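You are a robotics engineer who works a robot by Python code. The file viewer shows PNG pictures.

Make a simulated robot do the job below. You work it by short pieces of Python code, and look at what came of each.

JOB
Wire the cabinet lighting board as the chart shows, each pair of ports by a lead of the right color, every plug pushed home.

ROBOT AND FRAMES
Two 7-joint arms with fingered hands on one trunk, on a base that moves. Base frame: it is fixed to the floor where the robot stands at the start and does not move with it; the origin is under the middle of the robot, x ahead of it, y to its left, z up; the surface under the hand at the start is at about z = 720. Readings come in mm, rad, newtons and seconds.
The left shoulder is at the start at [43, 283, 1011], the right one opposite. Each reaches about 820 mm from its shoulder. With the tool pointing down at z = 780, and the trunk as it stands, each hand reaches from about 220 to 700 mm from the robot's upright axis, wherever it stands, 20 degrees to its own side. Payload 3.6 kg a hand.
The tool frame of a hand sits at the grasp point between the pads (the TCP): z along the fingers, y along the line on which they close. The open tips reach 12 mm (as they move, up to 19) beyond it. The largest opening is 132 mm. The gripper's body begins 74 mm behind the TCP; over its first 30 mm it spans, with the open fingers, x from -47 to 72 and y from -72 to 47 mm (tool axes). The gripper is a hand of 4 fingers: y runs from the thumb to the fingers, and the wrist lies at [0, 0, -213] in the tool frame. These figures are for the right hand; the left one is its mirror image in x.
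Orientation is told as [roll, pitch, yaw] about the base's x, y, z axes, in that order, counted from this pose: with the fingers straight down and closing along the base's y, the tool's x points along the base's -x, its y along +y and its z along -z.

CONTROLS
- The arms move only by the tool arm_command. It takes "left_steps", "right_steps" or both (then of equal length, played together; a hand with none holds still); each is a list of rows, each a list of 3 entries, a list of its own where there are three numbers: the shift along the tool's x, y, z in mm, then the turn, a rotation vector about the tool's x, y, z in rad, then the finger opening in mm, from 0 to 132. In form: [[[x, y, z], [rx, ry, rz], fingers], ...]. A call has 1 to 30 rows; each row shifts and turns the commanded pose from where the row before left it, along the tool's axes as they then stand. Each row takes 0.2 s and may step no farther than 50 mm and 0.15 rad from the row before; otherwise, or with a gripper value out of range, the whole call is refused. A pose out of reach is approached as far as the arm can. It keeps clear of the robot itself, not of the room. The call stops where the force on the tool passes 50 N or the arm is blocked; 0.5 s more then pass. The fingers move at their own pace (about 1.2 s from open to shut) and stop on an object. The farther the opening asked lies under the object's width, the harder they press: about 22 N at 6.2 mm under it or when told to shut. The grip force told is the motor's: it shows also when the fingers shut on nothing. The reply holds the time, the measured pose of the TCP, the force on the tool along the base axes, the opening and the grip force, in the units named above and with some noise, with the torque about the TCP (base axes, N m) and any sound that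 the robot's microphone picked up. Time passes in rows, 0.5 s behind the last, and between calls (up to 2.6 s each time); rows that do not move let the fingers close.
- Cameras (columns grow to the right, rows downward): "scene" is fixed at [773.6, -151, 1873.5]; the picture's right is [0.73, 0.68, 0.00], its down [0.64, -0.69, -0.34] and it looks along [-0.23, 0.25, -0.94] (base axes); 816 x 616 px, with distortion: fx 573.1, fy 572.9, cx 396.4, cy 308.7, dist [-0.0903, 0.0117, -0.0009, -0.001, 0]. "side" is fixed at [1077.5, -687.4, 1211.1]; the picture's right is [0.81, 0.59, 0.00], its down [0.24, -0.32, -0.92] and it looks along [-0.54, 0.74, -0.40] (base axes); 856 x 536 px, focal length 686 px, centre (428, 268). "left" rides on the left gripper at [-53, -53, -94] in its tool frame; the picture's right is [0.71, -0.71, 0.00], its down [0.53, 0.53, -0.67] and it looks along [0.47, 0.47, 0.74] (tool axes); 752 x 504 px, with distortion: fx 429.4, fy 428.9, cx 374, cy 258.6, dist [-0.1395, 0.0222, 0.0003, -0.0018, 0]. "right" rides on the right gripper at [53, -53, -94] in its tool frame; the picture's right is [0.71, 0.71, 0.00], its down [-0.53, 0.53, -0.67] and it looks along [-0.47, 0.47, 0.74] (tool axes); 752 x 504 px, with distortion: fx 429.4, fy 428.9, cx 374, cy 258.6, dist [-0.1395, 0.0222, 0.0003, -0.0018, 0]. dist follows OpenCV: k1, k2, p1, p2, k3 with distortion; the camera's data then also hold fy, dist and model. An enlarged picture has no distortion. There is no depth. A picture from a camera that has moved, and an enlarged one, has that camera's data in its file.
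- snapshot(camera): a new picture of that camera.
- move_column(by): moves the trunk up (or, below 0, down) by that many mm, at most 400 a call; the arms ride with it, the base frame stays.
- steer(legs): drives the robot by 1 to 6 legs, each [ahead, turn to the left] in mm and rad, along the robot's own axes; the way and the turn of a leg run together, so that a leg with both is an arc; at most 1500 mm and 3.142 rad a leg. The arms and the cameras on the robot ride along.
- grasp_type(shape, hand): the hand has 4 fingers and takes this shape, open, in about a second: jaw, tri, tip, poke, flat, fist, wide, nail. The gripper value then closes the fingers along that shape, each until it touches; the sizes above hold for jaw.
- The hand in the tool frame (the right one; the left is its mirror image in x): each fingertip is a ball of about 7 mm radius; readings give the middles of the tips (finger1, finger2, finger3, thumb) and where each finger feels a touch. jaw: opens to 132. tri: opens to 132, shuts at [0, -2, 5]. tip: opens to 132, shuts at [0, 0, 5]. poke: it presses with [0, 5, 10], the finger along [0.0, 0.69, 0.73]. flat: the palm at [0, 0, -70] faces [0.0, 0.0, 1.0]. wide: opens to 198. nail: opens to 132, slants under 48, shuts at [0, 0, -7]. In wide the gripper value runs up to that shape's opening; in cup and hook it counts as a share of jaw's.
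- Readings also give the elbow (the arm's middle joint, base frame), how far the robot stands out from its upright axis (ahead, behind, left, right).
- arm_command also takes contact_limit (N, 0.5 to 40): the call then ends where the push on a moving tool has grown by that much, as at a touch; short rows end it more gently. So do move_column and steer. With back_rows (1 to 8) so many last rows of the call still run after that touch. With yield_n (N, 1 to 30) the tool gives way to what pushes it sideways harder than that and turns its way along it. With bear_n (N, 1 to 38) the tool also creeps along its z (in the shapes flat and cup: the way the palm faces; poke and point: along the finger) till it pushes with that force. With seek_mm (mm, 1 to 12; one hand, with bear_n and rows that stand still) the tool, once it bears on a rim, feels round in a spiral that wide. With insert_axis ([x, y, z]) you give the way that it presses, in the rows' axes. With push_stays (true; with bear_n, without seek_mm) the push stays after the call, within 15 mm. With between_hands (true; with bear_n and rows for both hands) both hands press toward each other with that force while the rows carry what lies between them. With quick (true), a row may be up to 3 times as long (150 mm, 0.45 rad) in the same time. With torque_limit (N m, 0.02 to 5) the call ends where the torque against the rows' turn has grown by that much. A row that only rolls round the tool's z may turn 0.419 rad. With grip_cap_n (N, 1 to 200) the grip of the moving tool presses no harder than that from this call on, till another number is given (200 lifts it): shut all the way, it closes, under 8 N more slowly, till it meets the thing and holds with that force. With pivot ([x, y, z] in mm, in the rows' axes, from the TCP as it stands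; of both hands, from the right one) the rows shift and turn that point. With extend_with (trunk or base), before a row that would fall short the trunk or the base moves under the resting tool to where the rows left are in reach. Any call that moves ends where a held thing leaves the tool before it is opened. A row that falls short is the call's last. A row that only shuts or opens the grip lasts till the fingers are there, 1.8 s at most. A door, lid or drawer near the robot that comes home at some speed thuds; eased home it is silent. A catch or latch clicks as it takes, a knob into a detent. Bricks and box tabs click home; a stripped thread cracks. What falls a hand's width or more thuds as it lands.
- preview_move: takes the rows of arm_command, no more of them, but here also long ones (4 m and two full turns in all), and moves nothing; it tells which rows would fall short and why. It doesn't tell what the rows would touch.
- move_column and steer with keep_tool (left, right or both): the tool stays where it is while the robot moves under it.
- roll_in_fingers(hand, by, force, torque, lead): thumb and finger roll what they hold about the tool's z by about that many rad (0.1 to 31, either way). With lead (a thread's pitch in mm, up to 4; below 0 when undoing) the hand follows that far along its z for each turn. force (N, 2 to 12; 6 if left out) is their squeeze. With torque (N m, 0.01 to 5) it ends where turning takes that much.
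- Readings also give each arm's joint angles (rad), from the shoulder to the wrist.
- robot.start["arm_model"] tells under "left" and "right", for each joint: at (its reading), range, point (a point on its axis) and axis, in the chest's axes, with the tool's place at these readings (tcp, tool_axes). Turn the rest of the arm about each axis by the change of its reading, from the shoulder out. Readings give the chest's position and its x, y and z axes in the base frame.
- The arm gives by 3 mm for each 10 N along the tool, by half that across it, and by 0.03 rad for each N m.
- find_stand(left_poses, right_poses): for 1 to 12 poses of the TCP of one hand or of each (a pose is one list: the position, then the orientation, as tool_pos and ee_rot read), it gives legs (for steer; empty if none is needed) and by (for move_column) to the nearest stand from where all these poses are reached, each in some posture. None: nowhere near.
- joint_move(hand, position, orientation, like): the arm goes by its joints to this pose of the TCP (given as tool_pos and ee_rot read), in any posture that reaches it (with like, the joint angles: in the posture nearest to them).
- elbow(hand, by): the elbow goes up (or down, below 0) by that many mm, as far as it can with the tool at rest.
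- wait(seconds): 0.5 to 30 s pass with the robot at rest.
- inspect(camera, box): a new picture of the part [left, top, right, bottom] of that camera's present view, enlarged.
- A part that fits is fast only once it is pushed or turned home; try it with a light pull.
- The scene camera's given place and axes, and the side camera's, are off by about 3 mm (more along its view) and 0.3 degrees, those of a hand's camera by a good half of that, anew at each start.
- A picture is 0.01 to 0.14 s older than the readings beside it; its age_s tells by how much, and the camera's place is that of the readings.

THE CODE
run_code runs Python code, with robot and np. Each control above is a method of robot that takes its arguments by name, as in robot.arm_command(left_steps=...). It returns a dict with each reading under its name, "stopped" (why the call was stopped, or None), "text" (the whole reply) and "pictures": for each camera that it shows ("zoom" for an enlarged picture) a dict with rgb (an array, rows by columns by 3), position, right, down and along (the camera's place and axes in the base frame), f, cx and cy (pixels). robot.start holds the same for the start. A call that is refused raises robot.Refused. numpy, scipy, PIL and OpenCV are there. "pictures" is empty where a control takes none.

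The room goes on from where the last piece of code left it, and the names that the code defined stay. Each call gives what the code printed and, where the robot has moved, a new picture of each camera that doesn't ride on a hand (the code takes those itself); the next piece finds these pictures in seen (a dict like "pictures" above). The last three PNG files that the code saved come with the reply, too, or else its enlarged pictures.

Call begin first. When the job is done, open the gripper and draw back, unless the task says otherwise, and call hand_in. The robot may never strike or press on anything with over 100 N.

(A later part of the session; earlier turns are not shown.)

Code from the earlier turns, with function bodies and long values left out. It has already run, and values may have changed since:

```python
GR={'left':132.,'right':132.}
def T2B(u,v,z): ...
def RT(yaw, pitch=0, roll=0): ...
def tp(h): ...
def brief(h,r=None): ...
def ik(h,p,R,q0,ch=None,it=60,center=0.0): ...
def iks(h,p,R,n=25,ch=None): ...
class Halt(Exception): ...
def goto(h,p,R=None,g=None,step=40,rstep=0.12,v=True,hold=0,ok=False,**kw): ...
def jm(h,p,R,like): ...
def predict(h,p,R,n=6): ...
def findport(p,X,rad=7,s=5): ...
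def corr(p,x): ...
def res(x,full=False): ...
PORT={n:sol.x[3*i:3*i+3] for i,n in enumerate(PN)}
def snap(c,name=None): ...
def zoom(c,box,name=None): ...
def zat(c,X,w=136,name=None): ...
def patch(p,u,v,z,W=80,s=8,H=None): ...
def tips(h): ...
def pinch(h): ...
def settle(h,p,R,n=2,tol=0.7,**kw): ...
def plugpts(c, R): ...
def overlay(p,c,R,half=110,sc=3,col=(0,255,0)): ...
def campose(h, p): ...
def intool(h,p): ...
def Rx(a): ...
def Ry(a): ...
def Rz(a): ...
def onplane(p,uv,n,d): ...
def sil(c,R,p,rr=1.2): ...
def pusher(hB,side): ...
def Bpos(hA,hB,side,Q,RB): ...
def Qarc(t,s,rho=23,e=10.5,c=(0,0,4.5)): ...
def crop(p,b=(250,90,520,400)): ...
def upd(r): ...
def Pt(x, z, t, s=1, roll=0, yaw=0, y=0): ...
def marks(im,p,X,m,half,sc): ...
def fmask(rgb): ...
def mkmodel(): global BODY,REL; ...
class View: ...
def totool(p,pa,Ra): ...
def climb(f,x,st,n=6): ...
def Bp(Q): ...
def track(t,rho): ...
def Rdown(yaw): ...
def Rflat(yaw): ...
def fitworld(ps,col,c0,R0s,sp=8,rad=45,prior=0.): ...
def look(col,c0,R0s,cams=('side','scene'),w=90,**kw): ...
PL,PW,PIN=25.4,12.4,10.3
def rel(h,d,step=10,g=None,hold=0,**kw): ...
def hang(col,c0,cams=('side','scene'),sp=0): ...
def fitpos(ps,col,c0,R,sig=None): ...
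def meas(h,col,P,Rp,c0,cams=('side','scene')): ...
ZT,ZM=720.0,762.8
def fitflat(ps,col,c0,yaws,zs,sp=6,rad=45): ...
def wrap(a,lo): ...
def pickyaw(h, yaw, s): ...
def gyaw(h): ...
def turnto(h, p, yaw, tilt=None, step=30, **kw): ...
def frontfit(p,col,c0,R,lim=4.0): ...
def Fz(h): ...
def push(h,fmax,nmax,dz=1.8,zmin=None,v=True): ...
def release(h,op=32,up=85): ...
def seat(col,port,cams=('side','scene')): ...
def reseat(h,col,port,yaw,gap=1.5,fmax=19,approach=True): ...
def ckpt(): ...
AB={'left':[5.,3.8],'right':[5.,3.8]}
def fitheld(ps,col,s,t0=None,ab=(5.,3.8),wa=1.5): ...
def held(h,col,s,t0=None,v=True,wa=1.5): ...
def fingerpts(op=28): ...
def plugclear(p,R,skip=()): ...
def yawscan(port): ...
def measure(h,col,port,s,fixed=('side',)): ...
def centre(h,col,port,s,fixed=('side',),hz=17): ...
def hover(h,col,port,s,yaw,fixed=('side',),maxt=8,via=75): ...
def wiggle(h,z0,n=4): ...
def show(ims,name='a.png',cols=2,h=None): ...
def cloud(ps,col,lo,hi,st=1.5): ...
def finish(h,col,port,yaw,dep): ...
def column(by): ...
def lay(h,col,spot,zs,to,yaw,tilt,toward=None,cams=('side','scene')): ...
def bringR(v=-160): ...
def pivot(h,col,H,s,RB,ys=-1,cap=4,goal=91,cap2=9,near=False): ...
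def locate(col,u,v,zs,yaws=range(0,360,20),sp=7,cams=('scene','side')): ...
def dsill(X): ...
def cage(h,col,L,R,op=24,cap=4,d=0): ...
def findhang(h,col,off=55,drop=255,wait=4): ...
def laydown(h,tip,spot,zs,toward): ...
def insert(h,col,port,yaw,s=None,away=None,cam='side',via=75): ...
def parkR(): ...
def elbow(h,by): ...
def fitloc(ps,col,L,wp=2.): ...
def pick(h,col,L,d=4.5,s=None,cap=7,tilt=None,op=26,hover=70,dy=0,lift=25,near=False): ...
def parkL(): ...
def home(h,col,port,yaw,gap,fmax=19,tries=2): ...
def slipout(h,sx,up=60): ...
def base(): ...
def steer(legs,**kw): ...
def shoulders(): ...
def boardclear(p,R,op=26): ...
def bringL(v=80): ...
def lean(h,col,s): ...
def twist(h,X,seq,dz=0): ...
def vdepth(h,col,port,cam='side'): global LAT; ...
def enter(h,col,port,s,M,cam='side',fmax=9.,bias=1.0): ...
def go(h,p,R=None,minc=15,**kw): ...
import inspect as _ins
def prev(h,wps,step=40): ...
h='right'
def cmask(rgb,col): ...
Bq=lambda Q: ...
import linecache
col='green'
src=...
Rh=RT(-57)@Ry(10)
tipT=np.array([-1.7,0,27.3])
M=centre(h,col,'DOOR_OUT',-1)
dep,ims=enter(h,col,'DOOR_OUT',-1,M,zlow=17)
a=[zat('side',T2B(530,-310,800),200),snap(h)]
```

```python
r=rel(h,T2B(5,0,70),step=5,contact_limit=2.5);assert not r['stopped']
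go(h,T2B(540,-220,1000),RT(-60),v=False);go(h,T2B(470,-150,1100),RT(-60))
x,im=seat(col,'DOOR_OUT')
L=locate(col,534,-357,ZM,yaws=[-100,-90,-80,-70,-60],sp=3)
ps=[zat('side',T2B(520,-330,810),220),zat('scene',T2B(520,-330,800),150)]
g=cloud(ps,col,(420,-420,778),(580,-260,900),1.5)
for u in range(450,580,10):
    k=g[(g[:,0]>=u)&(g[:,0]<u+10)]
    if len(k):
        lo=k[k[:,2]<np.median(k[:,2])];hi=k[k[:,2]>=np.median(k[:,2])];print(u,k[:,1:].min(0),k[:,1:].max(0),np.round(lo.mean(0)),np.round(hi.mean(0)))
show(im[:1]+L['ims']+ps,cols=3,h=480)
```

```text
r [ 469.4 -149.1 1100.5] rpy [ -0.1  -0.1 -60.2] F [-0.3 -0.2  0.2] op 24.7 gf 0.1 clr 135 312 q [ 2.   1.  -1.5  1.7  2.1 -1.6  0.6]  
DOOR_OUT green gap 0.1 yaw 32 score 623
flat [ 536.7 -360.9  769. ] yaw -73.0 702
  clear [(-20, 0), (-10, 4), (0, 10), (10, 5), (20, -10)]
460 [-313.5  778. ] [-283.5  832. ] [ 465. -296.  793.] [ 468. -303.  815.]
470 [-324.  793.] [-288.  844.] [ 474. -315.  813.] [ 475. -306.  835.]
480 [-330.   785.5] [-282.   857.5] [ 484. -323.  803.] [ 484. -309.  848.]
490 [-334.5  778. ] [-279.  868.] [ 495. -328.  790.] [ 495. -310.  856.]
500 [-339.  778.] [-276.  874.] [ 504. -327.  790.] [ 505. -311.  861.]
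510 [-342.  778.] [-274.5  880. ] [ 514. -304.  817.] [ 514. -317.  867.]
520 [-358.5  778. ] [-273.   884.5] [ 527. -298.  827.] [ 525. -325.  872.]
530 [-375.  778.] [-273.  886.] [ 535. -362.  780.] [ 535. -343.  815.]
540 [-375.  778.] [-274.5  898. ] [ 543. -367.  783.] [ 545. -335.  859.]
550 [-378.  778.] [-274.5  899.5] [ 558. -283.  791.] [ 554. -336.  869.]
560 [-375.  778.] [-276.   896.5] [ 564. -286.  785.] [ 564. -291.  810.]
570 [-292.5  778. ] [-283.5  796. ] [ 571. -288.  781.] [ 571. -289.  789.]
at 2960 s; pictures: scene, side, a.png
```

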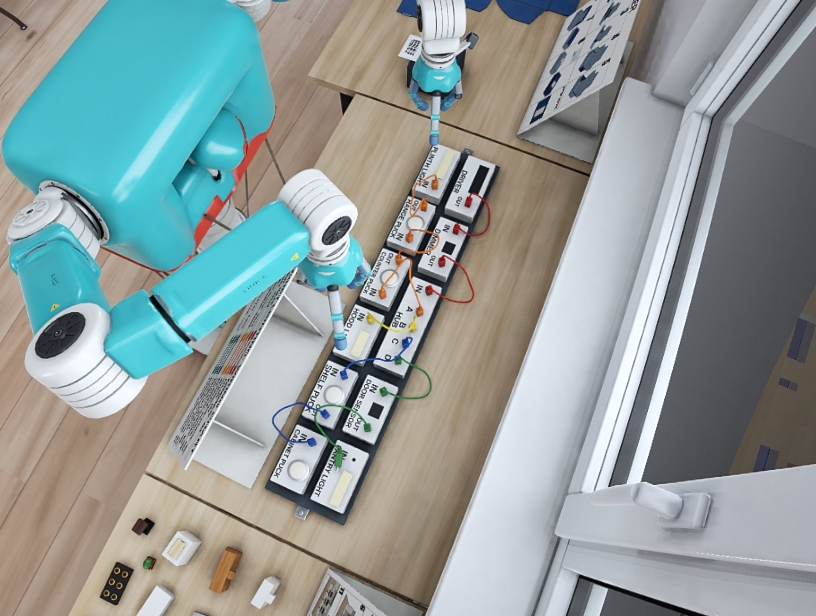

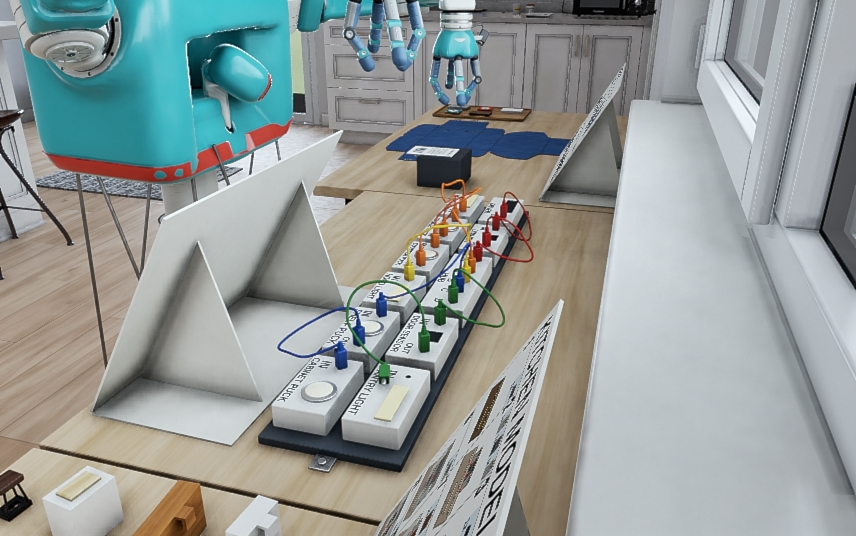

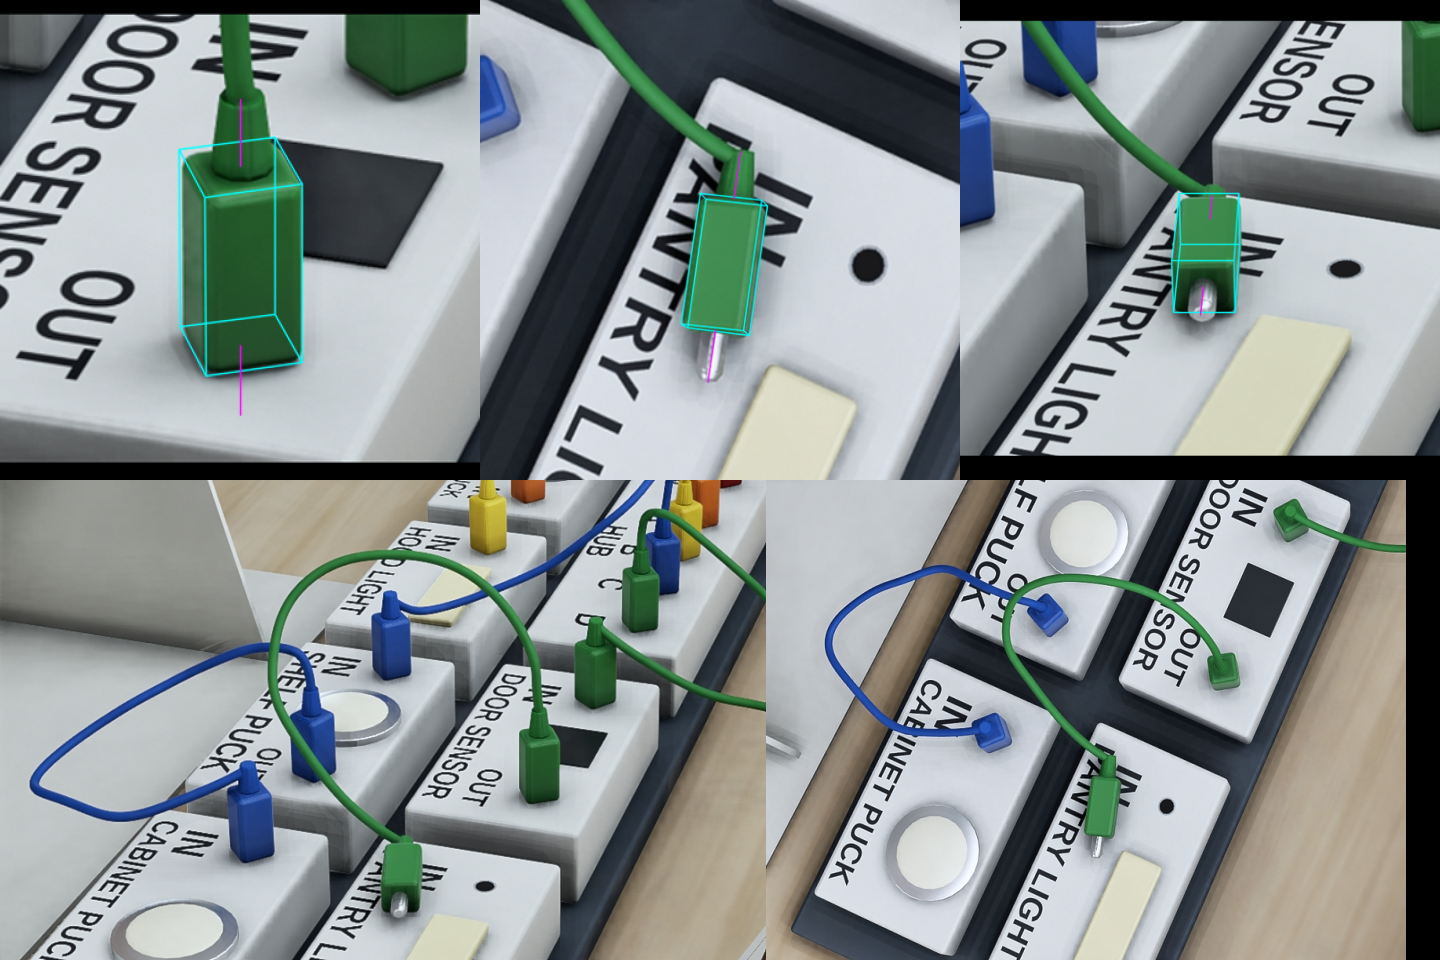

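```python
GR[h]=21
go(h,T2B(540,-380,1030),RT(-73),v=False)
go(h,T2B(545,-412,900),RT(-73),step=25,v=False)
go(h,T2B(545,-412,800),RT(-73),step=8,contact_limit=3)
go(h,T2B(535.5,-356.5,797),RT(-72),step=4,contact_limit=3,hold=2)
p=snap(h);L2=fitloc([p],col,L,1.5)
show([zat('side',T2B(520,-330,810),200),p]+L2['ims'],h=500)
```

```text
r [ 545.4 -413.3  799.6] rpy [ -0.1  -0.1 -73. ] F [0.4 0.8 0. ] op 20.5 gf 0.1 clr 68 184 q [ 1.3  1.1 -1.7  1.4  1.8 -1.1  0.1]  
r [ 535.9 -355.6  796.3] rpy [ -0.    0.2 -72.1] F [-0.2  0.1 -0.1] op 20.5 gf 0.1 clr 68 194 q [ 1.4  1.1 -1.8  1.5  1.7 -1.   0.3]  
  loc [ 537.3 -361.9  769. ] yaw -72.9 320
at 2971 s; pictures: scene, side, a.png
```

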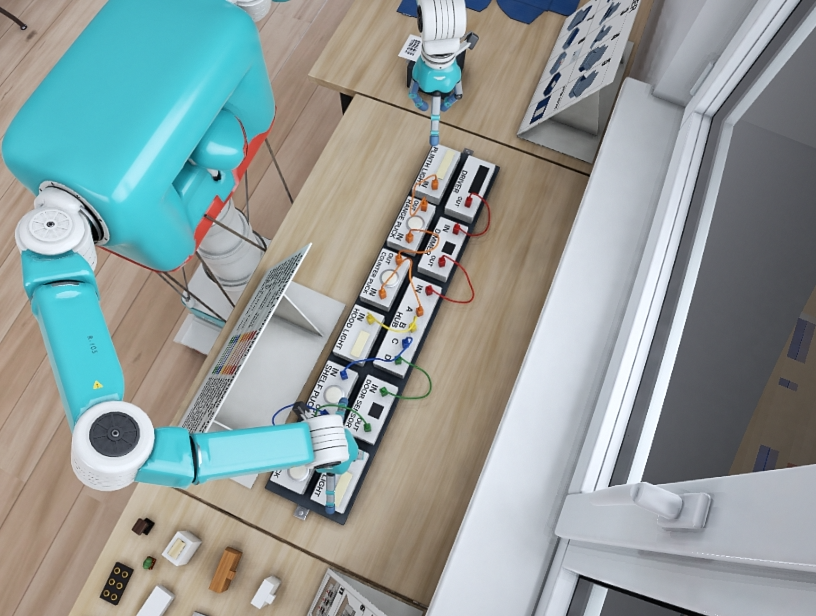

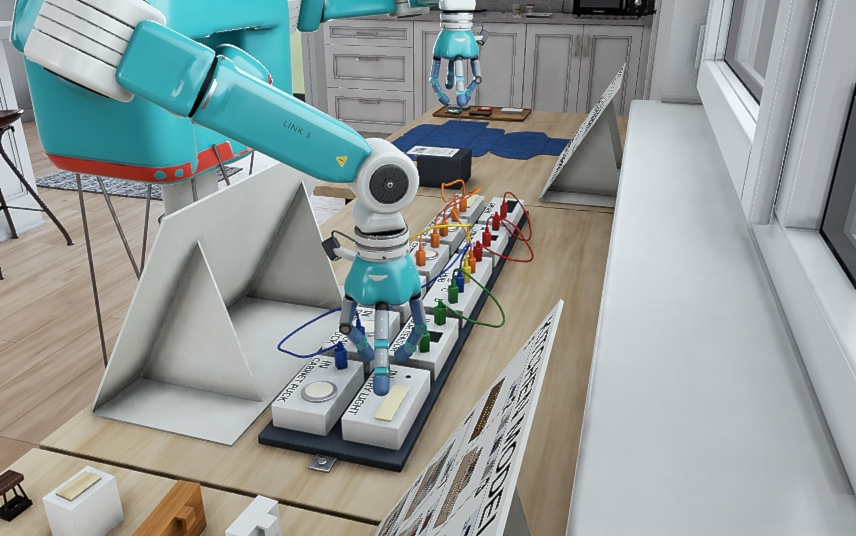

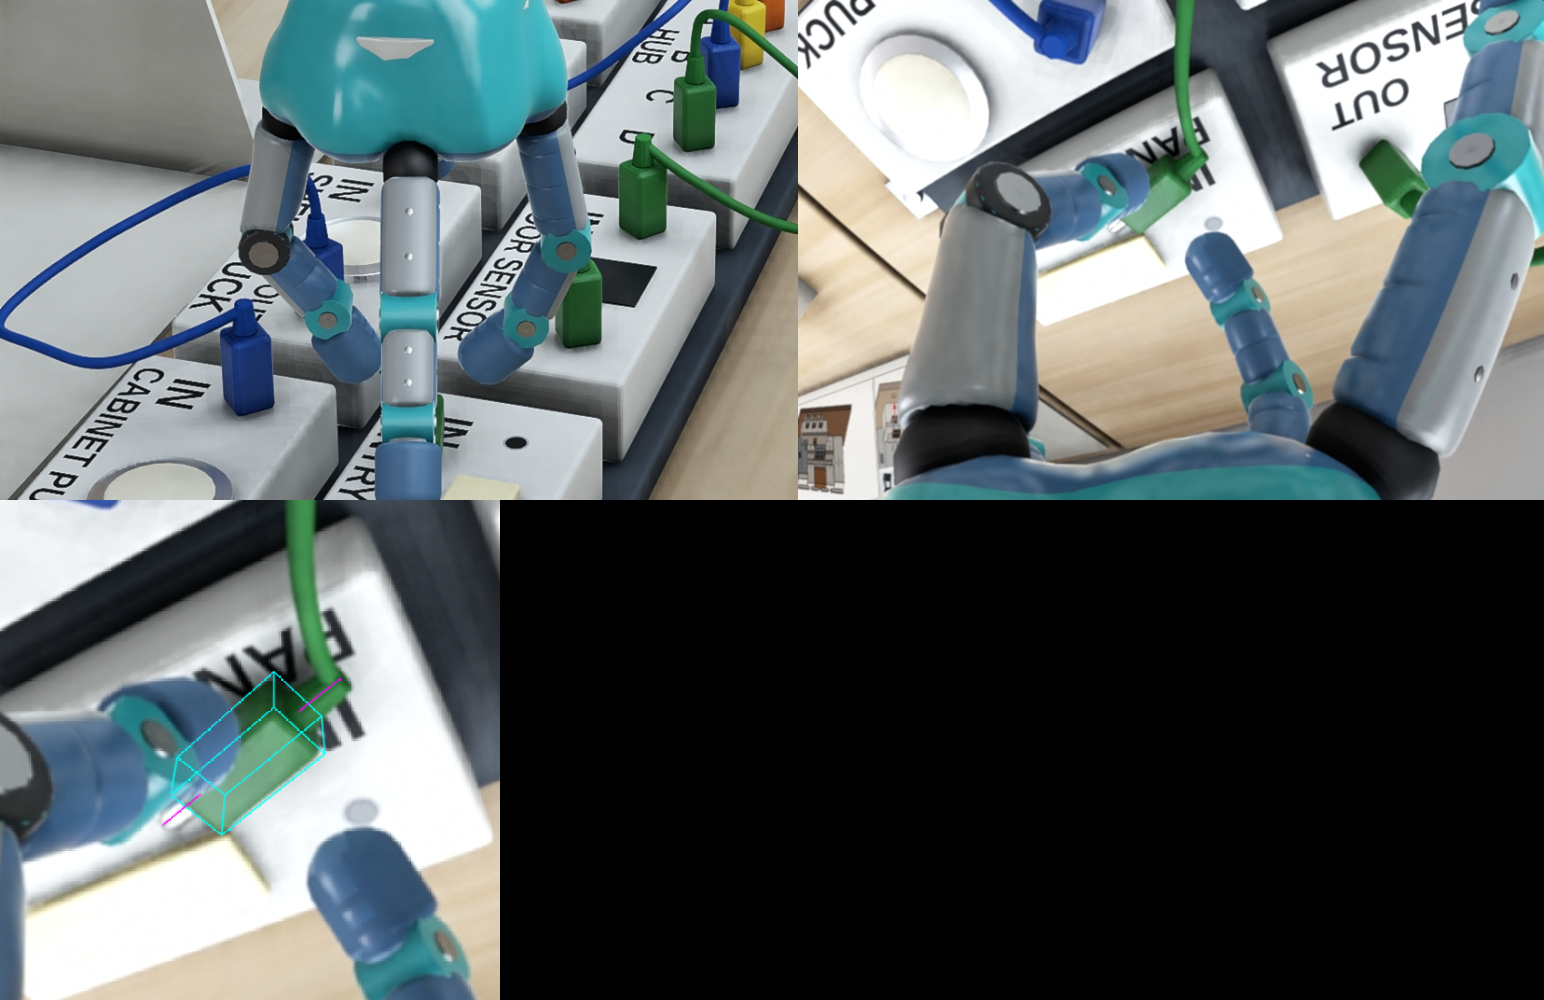

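```python
H=pick(h,col,L,d=4.5,op=21,dy=0,near=True);brief(h)
a=H['ims']
go(h,T2B(550,-392,830),RT(-75),step=5,contact_limit=3)
go(h,T2B(555,-385,885),RT(-75),step=5,contact_limit=3)
show(a+[snap(h),zat('side',T2B(520,-330,830),240)],h=480)
```

```text
clearance to plugs 7
  loc [ 537.4 -361.9  769. ] yaw -72.6 341
  loc [ 538.  -362.4  769. ] yaw -73.0 390
  touch at 11.0 held [ 3.   3.2  2.4  0.6  0.2 -1.3] tip [-25.8   1.2   4.8] 332 op 10.1
r [ 536.5 -358.2  799.8] rpy [ -0.1  -0.3 -73. ] F [-0.1 -0.3 -0.5] op 10.1 gf 6.8 clr 69 193 q [ 1.4  1.1 -1.8  1.5  1.7 -1.1  0.3]  
r [ 550.  -391.4  831.2] rpy [  0.2  -0.1 -74.9] F [0.1 0.4 0.1] op 10.1 gf 6.8 clr 88 178 q [ 1.4  1.1 -1.7  1.4  1.8 -1.1  0.2]  
r [ 554.8 -386.   883. ] rpy [  0.3  -0.1 -74.9] F [0.4 0.4 1.2] op 10.1 gf 6.8 clr 90 176 q [ 1.5  1.2 -1.7  1.4  1.8 -1.2  0.2]
at 2985 s; pictures: scene, side, a.png
```

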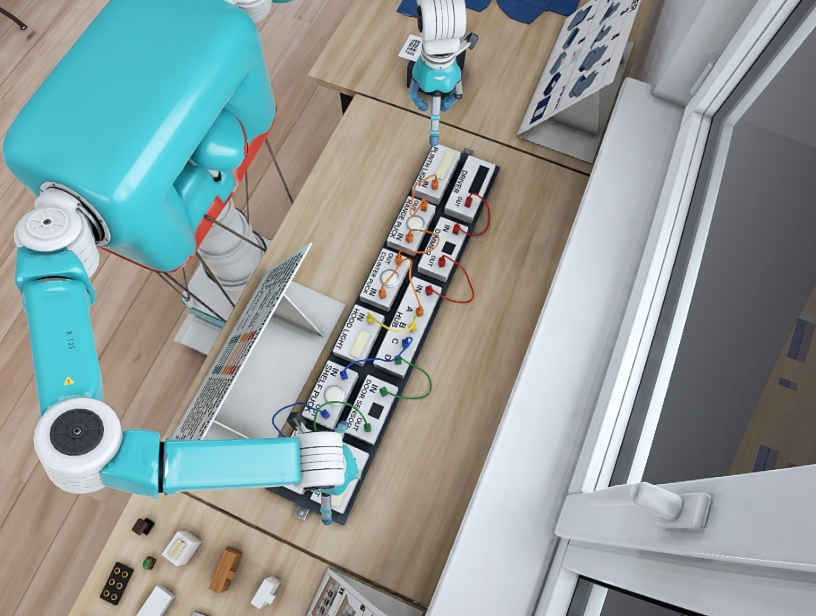

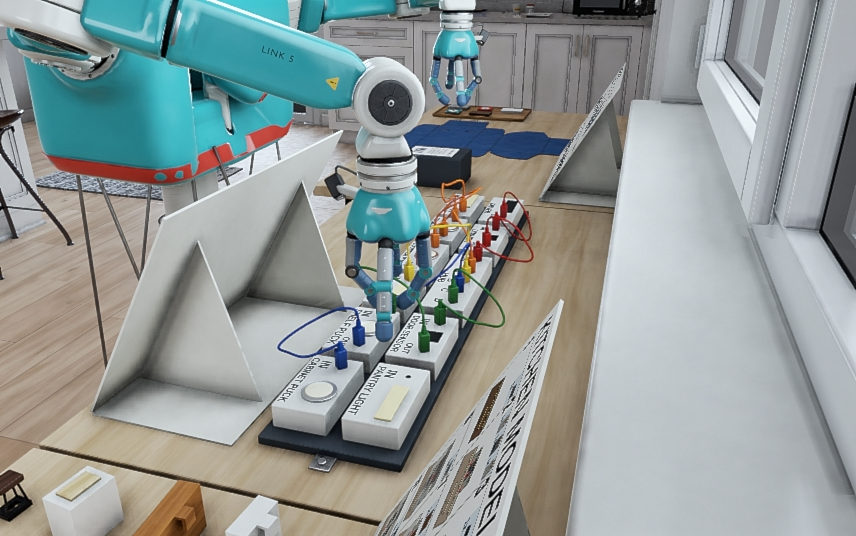

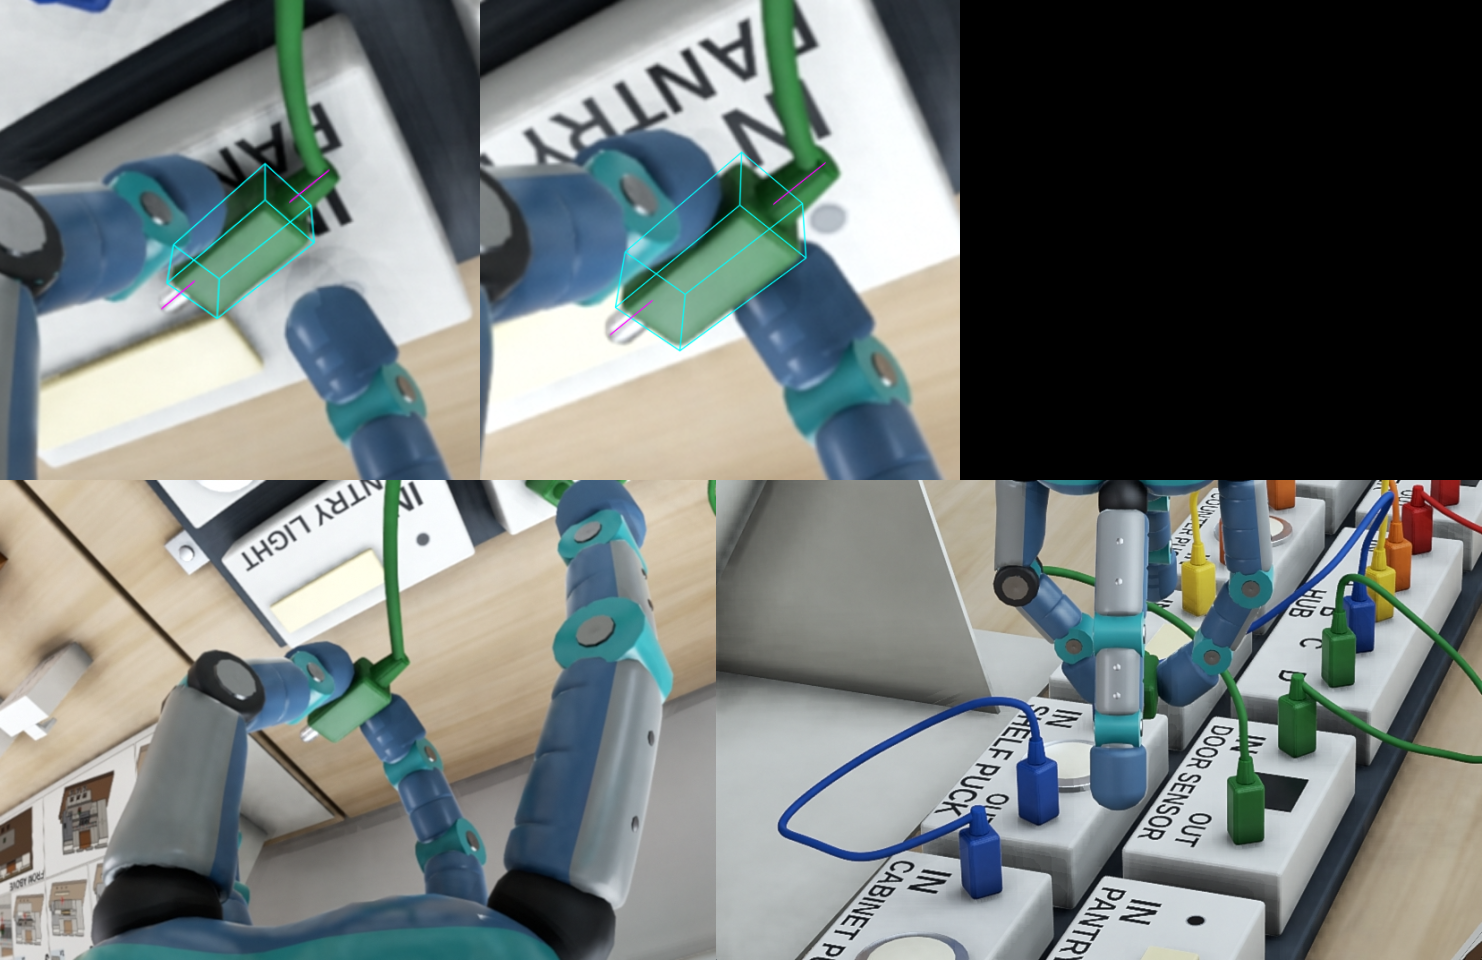

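```python
go(h,T2B(560,-350,925),RT(-55),step=8,rstep=0.07,v=False)
go(h,T2B(550,-260,930),RT(-5),step=8,rstep=0.07,v=False)
go(h,T2B(530,-210,912),RT(12)@Rx(-20),step=8,rstep=0.07,v=False)
go(h,T2B(517,-182,900),RT(20)@Rx(-40),step=6,rstep=0.07)
H=held(h,col,-1,0)
show(H['ims']+[snap(h),zat('side',T2B(520,-250,840),260)],h=480)
```

```text
r [ 515.4 -182.7  900.7] rpy [40.   0.1 20.1] F [-0.9 -1.  -0.9] op 9.6 gf 6.2 clr 73 187 q [ 1.2  1.  -1.3  1.4  2.2 -1.2 -1.4]  
held [ 3.1  3.   2.3  0.6 -0.1 -2. ] tip [-25.9   1.3   4.5] 329 op 9.6
at 2993 s; pictures: scene, side, a.png
```

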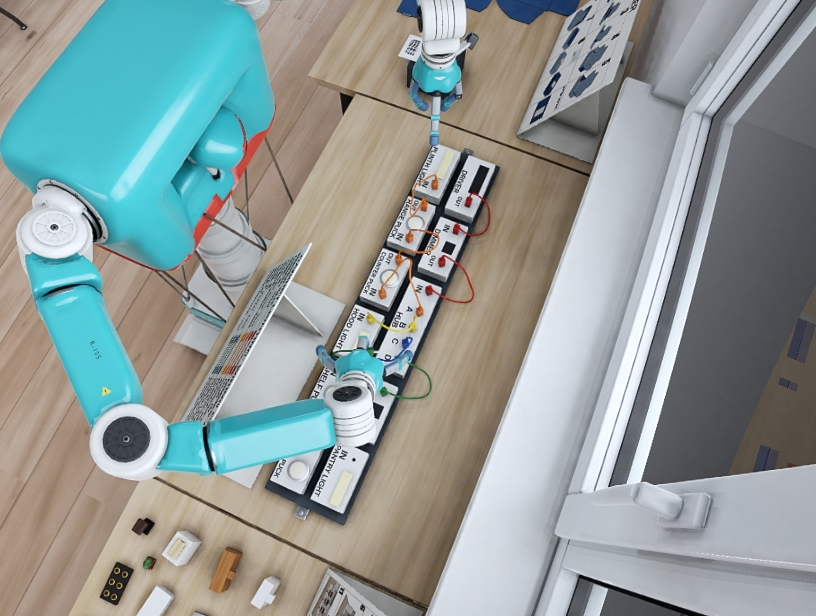

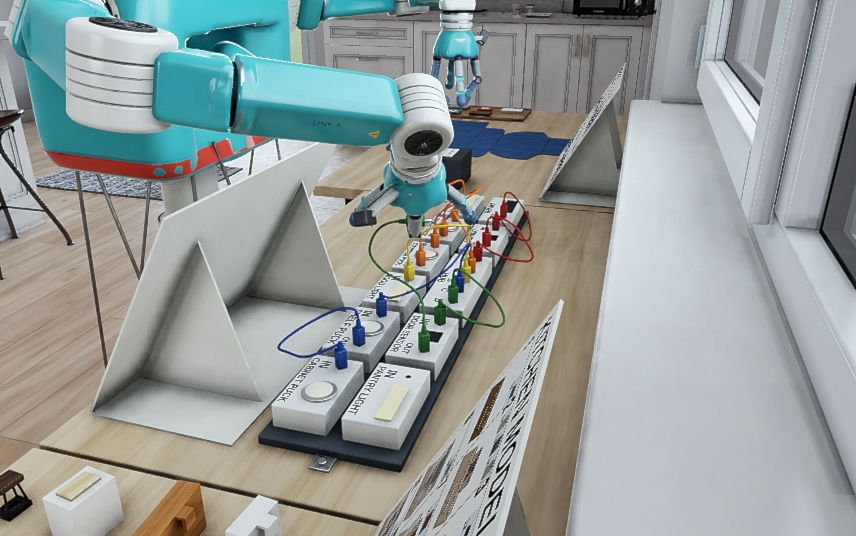

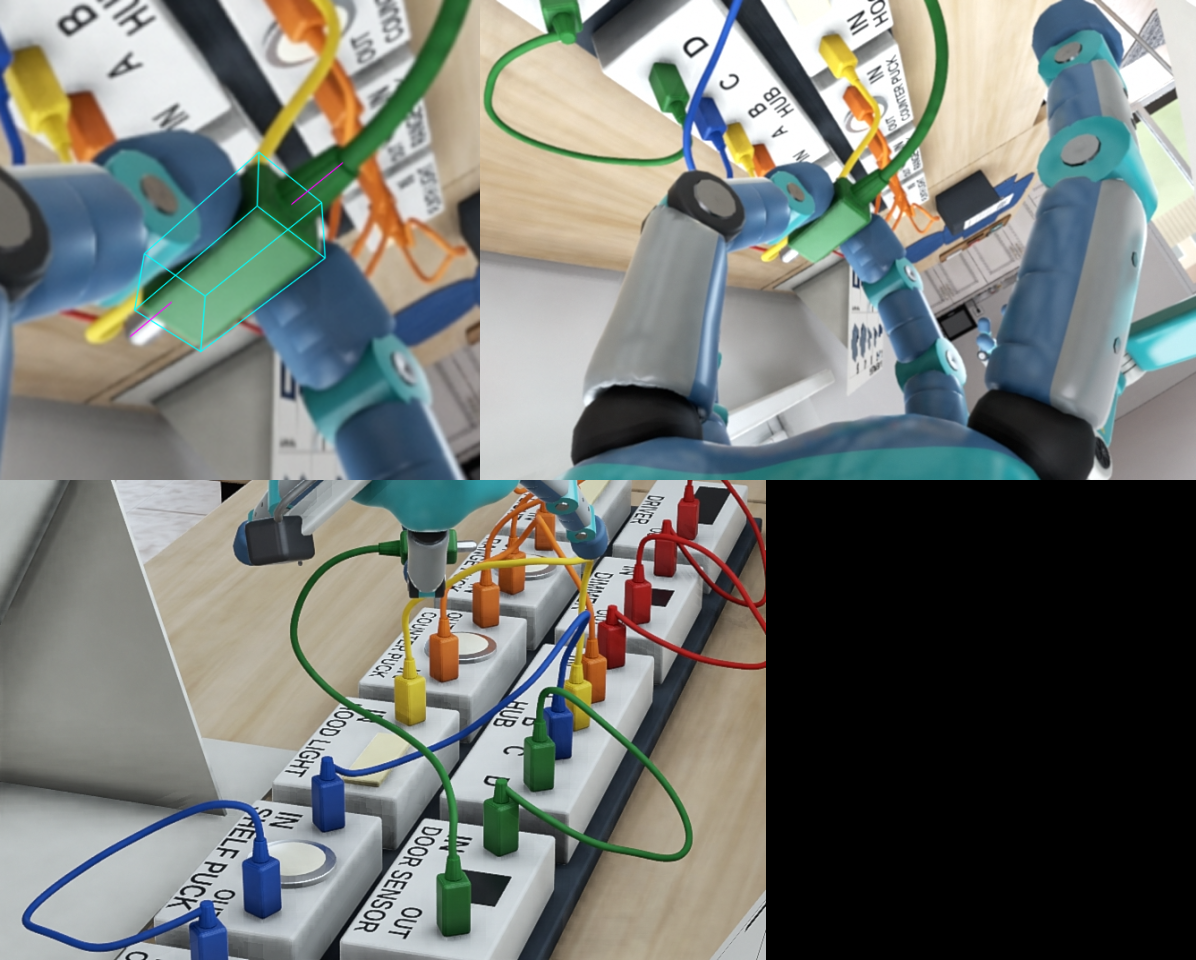

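```python
AB[h]=[3.5,3.1];GR['left']=20
turnto('left',T2B(490,90,985),110);go('left',T2B(495,-10,955),RT(110),step=25)
H=held(h,col,-1,0)
H=pivot(h,col,H,-1,RT(110),ys=1);brief('left');brief(h)
parkL()
show(H['seq'],cols=5,h=330)
```

```text
l [495.3  -9.5 954.1] rpy [  0.2   0.2 109.8] F [-0.1 -0.2 -0.1] op 19.2 gf 0.1 clr 86 236 q [ 1.5  0.3 -1.2  1.4 -1.6  1.7  1.7]  
held [ 3.2  3.3  1.5  0.7 -0.7 -1.6] tip [-26.1   1.3   4.5] 331 op 9.6
  pivot 4:4(1N) 21:7(1N) 38:15(1N) 55:52(0N) 72:72(1N) 83:80(2N) 89:86(3N) 93:89(5N)
held [ 3.   3.6 83.7  0.4 -1.   0.5] tip [ 0.7  0.3 26.8] 245 op 5.8
l [491.2 -37.  918.8] rpy [  0.2   0.1 110.1] F [ 0.  -0.5 -0.2] op 19.2 gf 0.0 clr 74 237 q [ 1.5  0.2 -1.2  1.3 -1.7  1.6  1.7]  
r [ 516.2 -181.7  899.9] rpy [39.8  0.1 20.1] F [ 0.4 -0.3  0.4] op 5.8 gf 9.4 clr 72 188 q [ 1.2  1.  -1.3  1.4  2.2 -1.2 -1.4]
at 3018 s; pictures: scene, side, a.png
```

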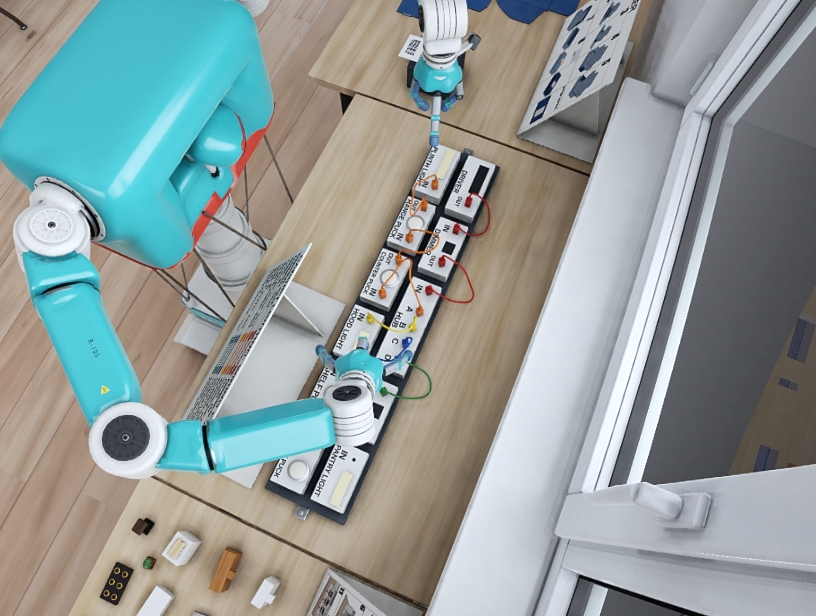

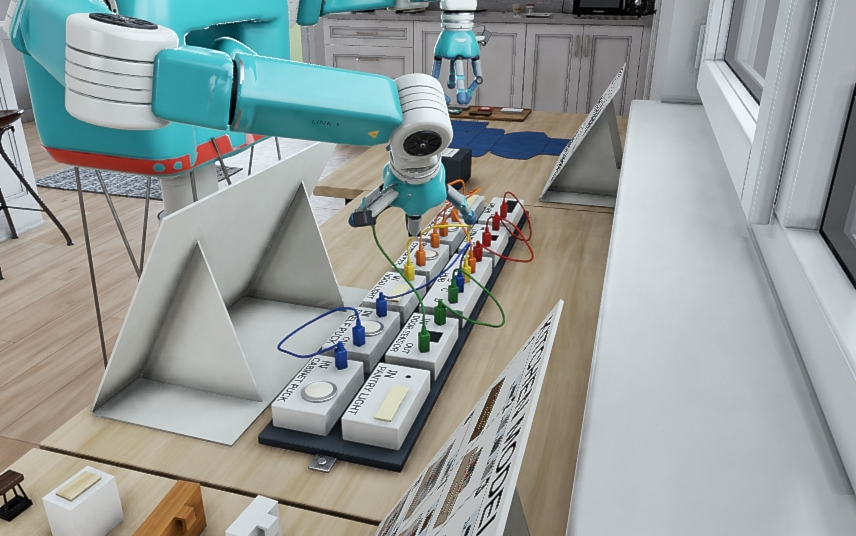

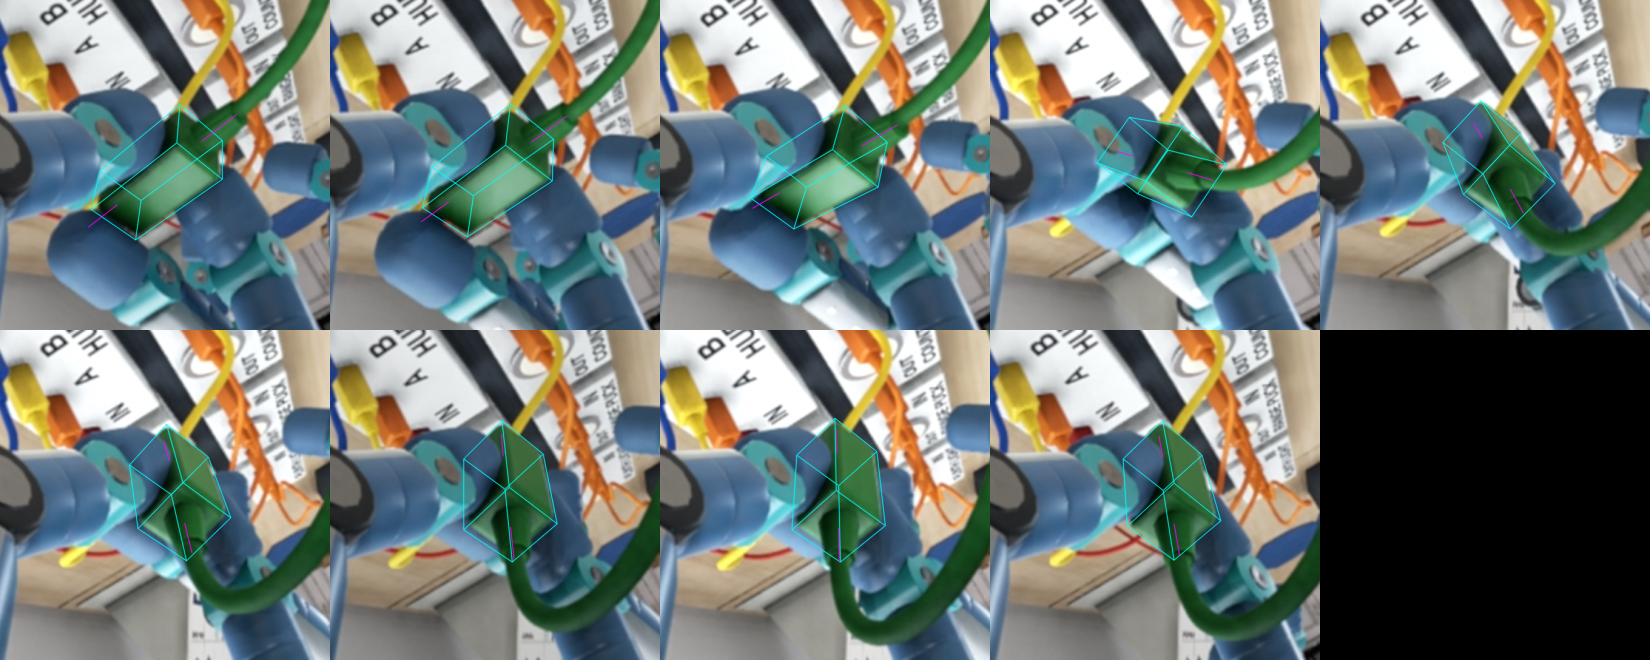

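```python
yawscan('PAN_IN')
go(h,T2B(540,-250,920),RT(0)@Rx(-12),step=8,rstep=0.07,v=False)
go(h,T2B(562,-350,900),RT(-50),step=7,rstep=0.07,v=False)
go(h,T2B(565,-353,812),RT(-57)@Ry(6),step=5,rstep=0.06,contact_limit=3,hold=2)
T0=84;H=held(h,col,-1,85)
show(H['ims']+[snap(h),zat('side',T2B(530,-330,810),220),zat('side',PORT['PAN_IN']+[0,0,25],70)],h=480)
```

```text
PAN_IN -90:-11 -80:-4 -70:6 -60:17 -50:12 -40:-3 -30:-8 -20:6 -10:0 0:-13 10:-4 20:9 30:19 40:25 50:27 60:17 70:6 80:-4
r [ 565.7 -353.4  813.4] rpy [  0.1   5.7 -56.7] F [-0.7 -0.3 -0.5] op 5.7 gf 9.2 clr 76 156 q [ 1.3  1.  -1.6  1.2  1.8 -1.2 -0.2]  
held [ 3.1  3.6 82.5  0.3  1.7  0.8] tip [ 0.1  0.3 26.9] 217 op 5.7
at 3029 s; pictures: scene, side, a.png
```

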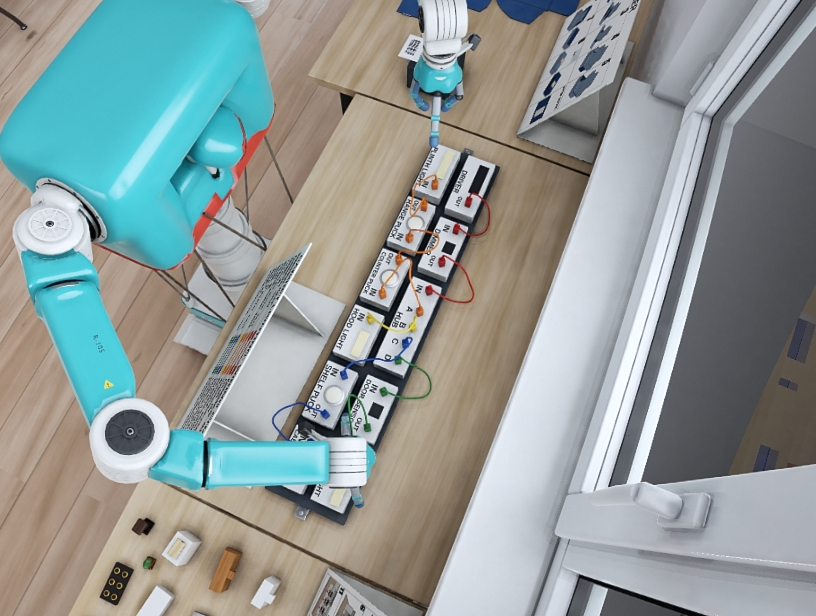

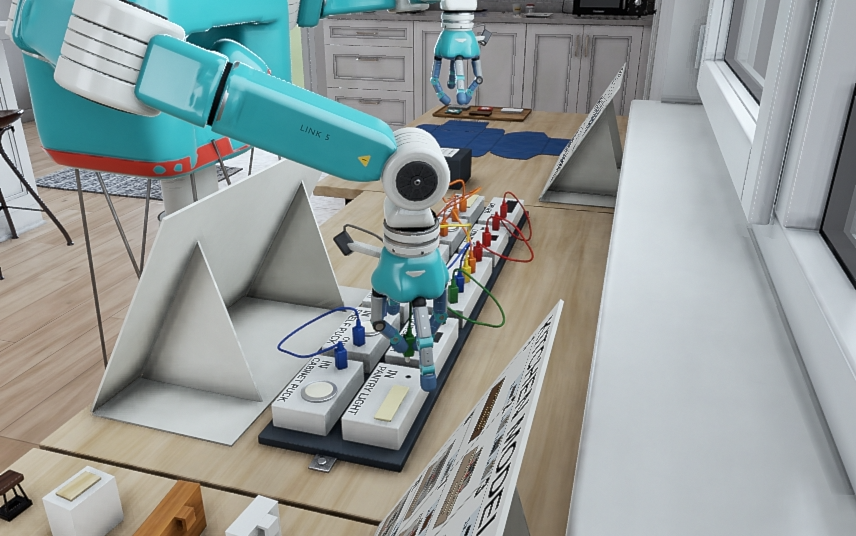

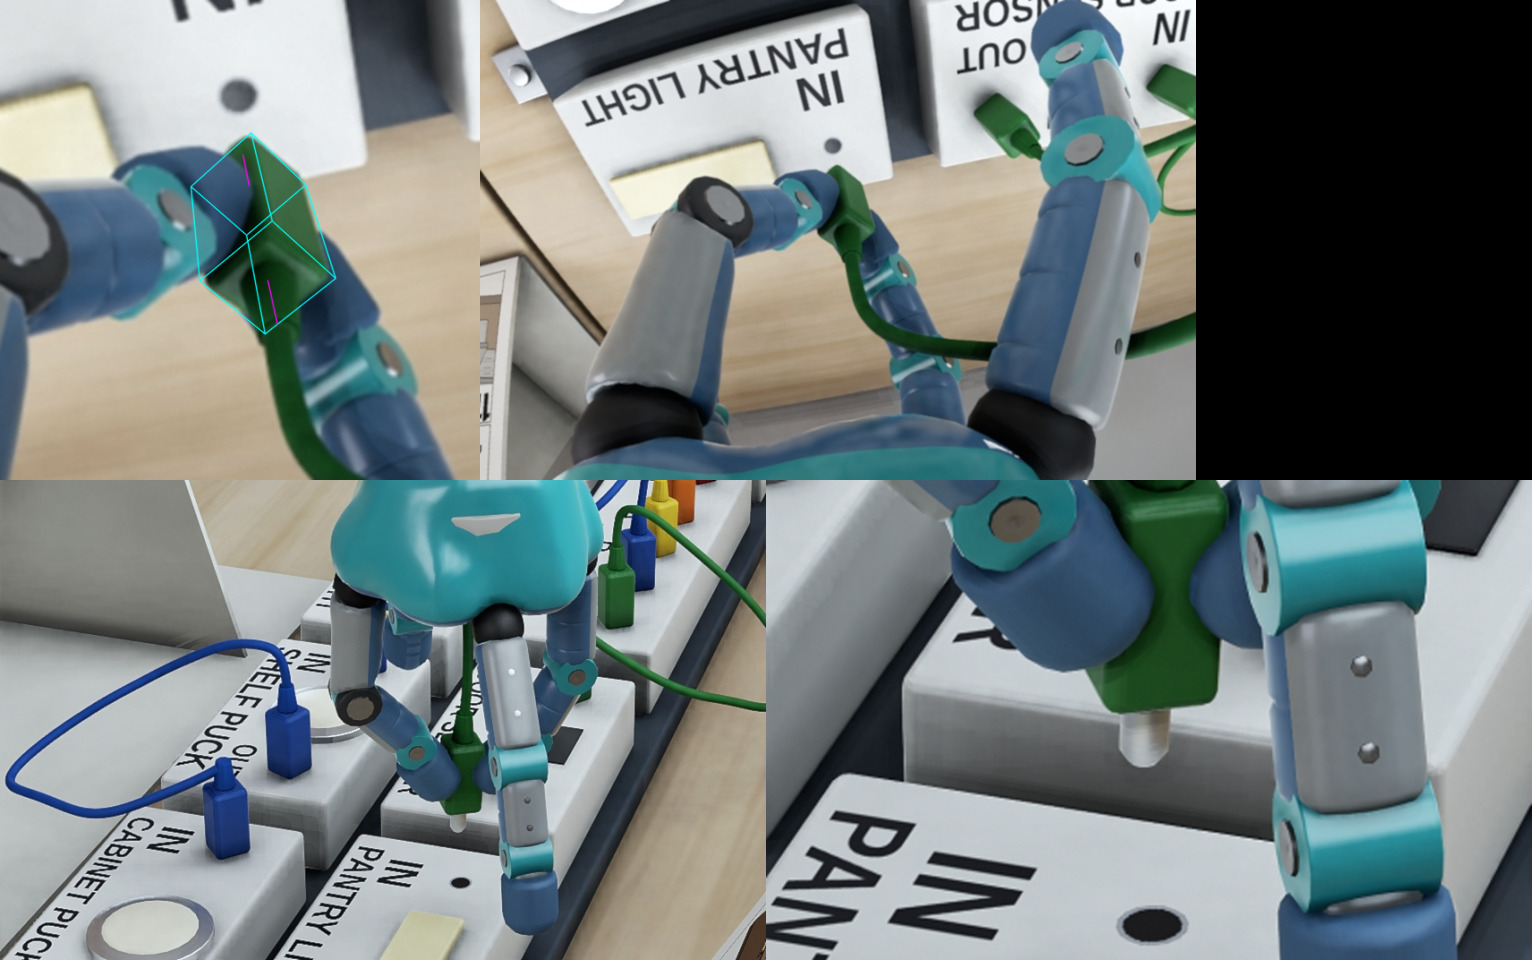

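```python
T0=83;AB[h]=[3.2,3.6]
M=hover(h,col,'PAN_IN',-1,-57,via=19,maxt=8);brief(h)
show(M['ims']+[zat('side',T2B(530,-330,800),200),snap(h)],cols=2,h=500)
```

```text
e [-0.2  1.9 16.2] | pose [ 0.4  1.9 17.5] hand -0.1 side [-0.6 -1.5] 0.70 0.00 | [ 3.7  3.4 82.8] ax [-0.  0.]
  e [-0.1  0.5 16.2] | pose [-0.6 -0.  17.3] hand -0.7 side [ 0.6 -1.1] 0.70 0.00 | [ 3.7  3.5 82.7] ax [-0.  0.]
r [ 564.2 -352.6  807.5] rpy [ -0.1   7.8 -57.2] F [ 0.2  0.3 -0.4] op 5.7 gf 8.8 clr 72 152 q [ 1.3  1.  -1.6  1.2  1.9 -1.2 -0.2]
at 3031 s; pictures: scene, side, a.png
```

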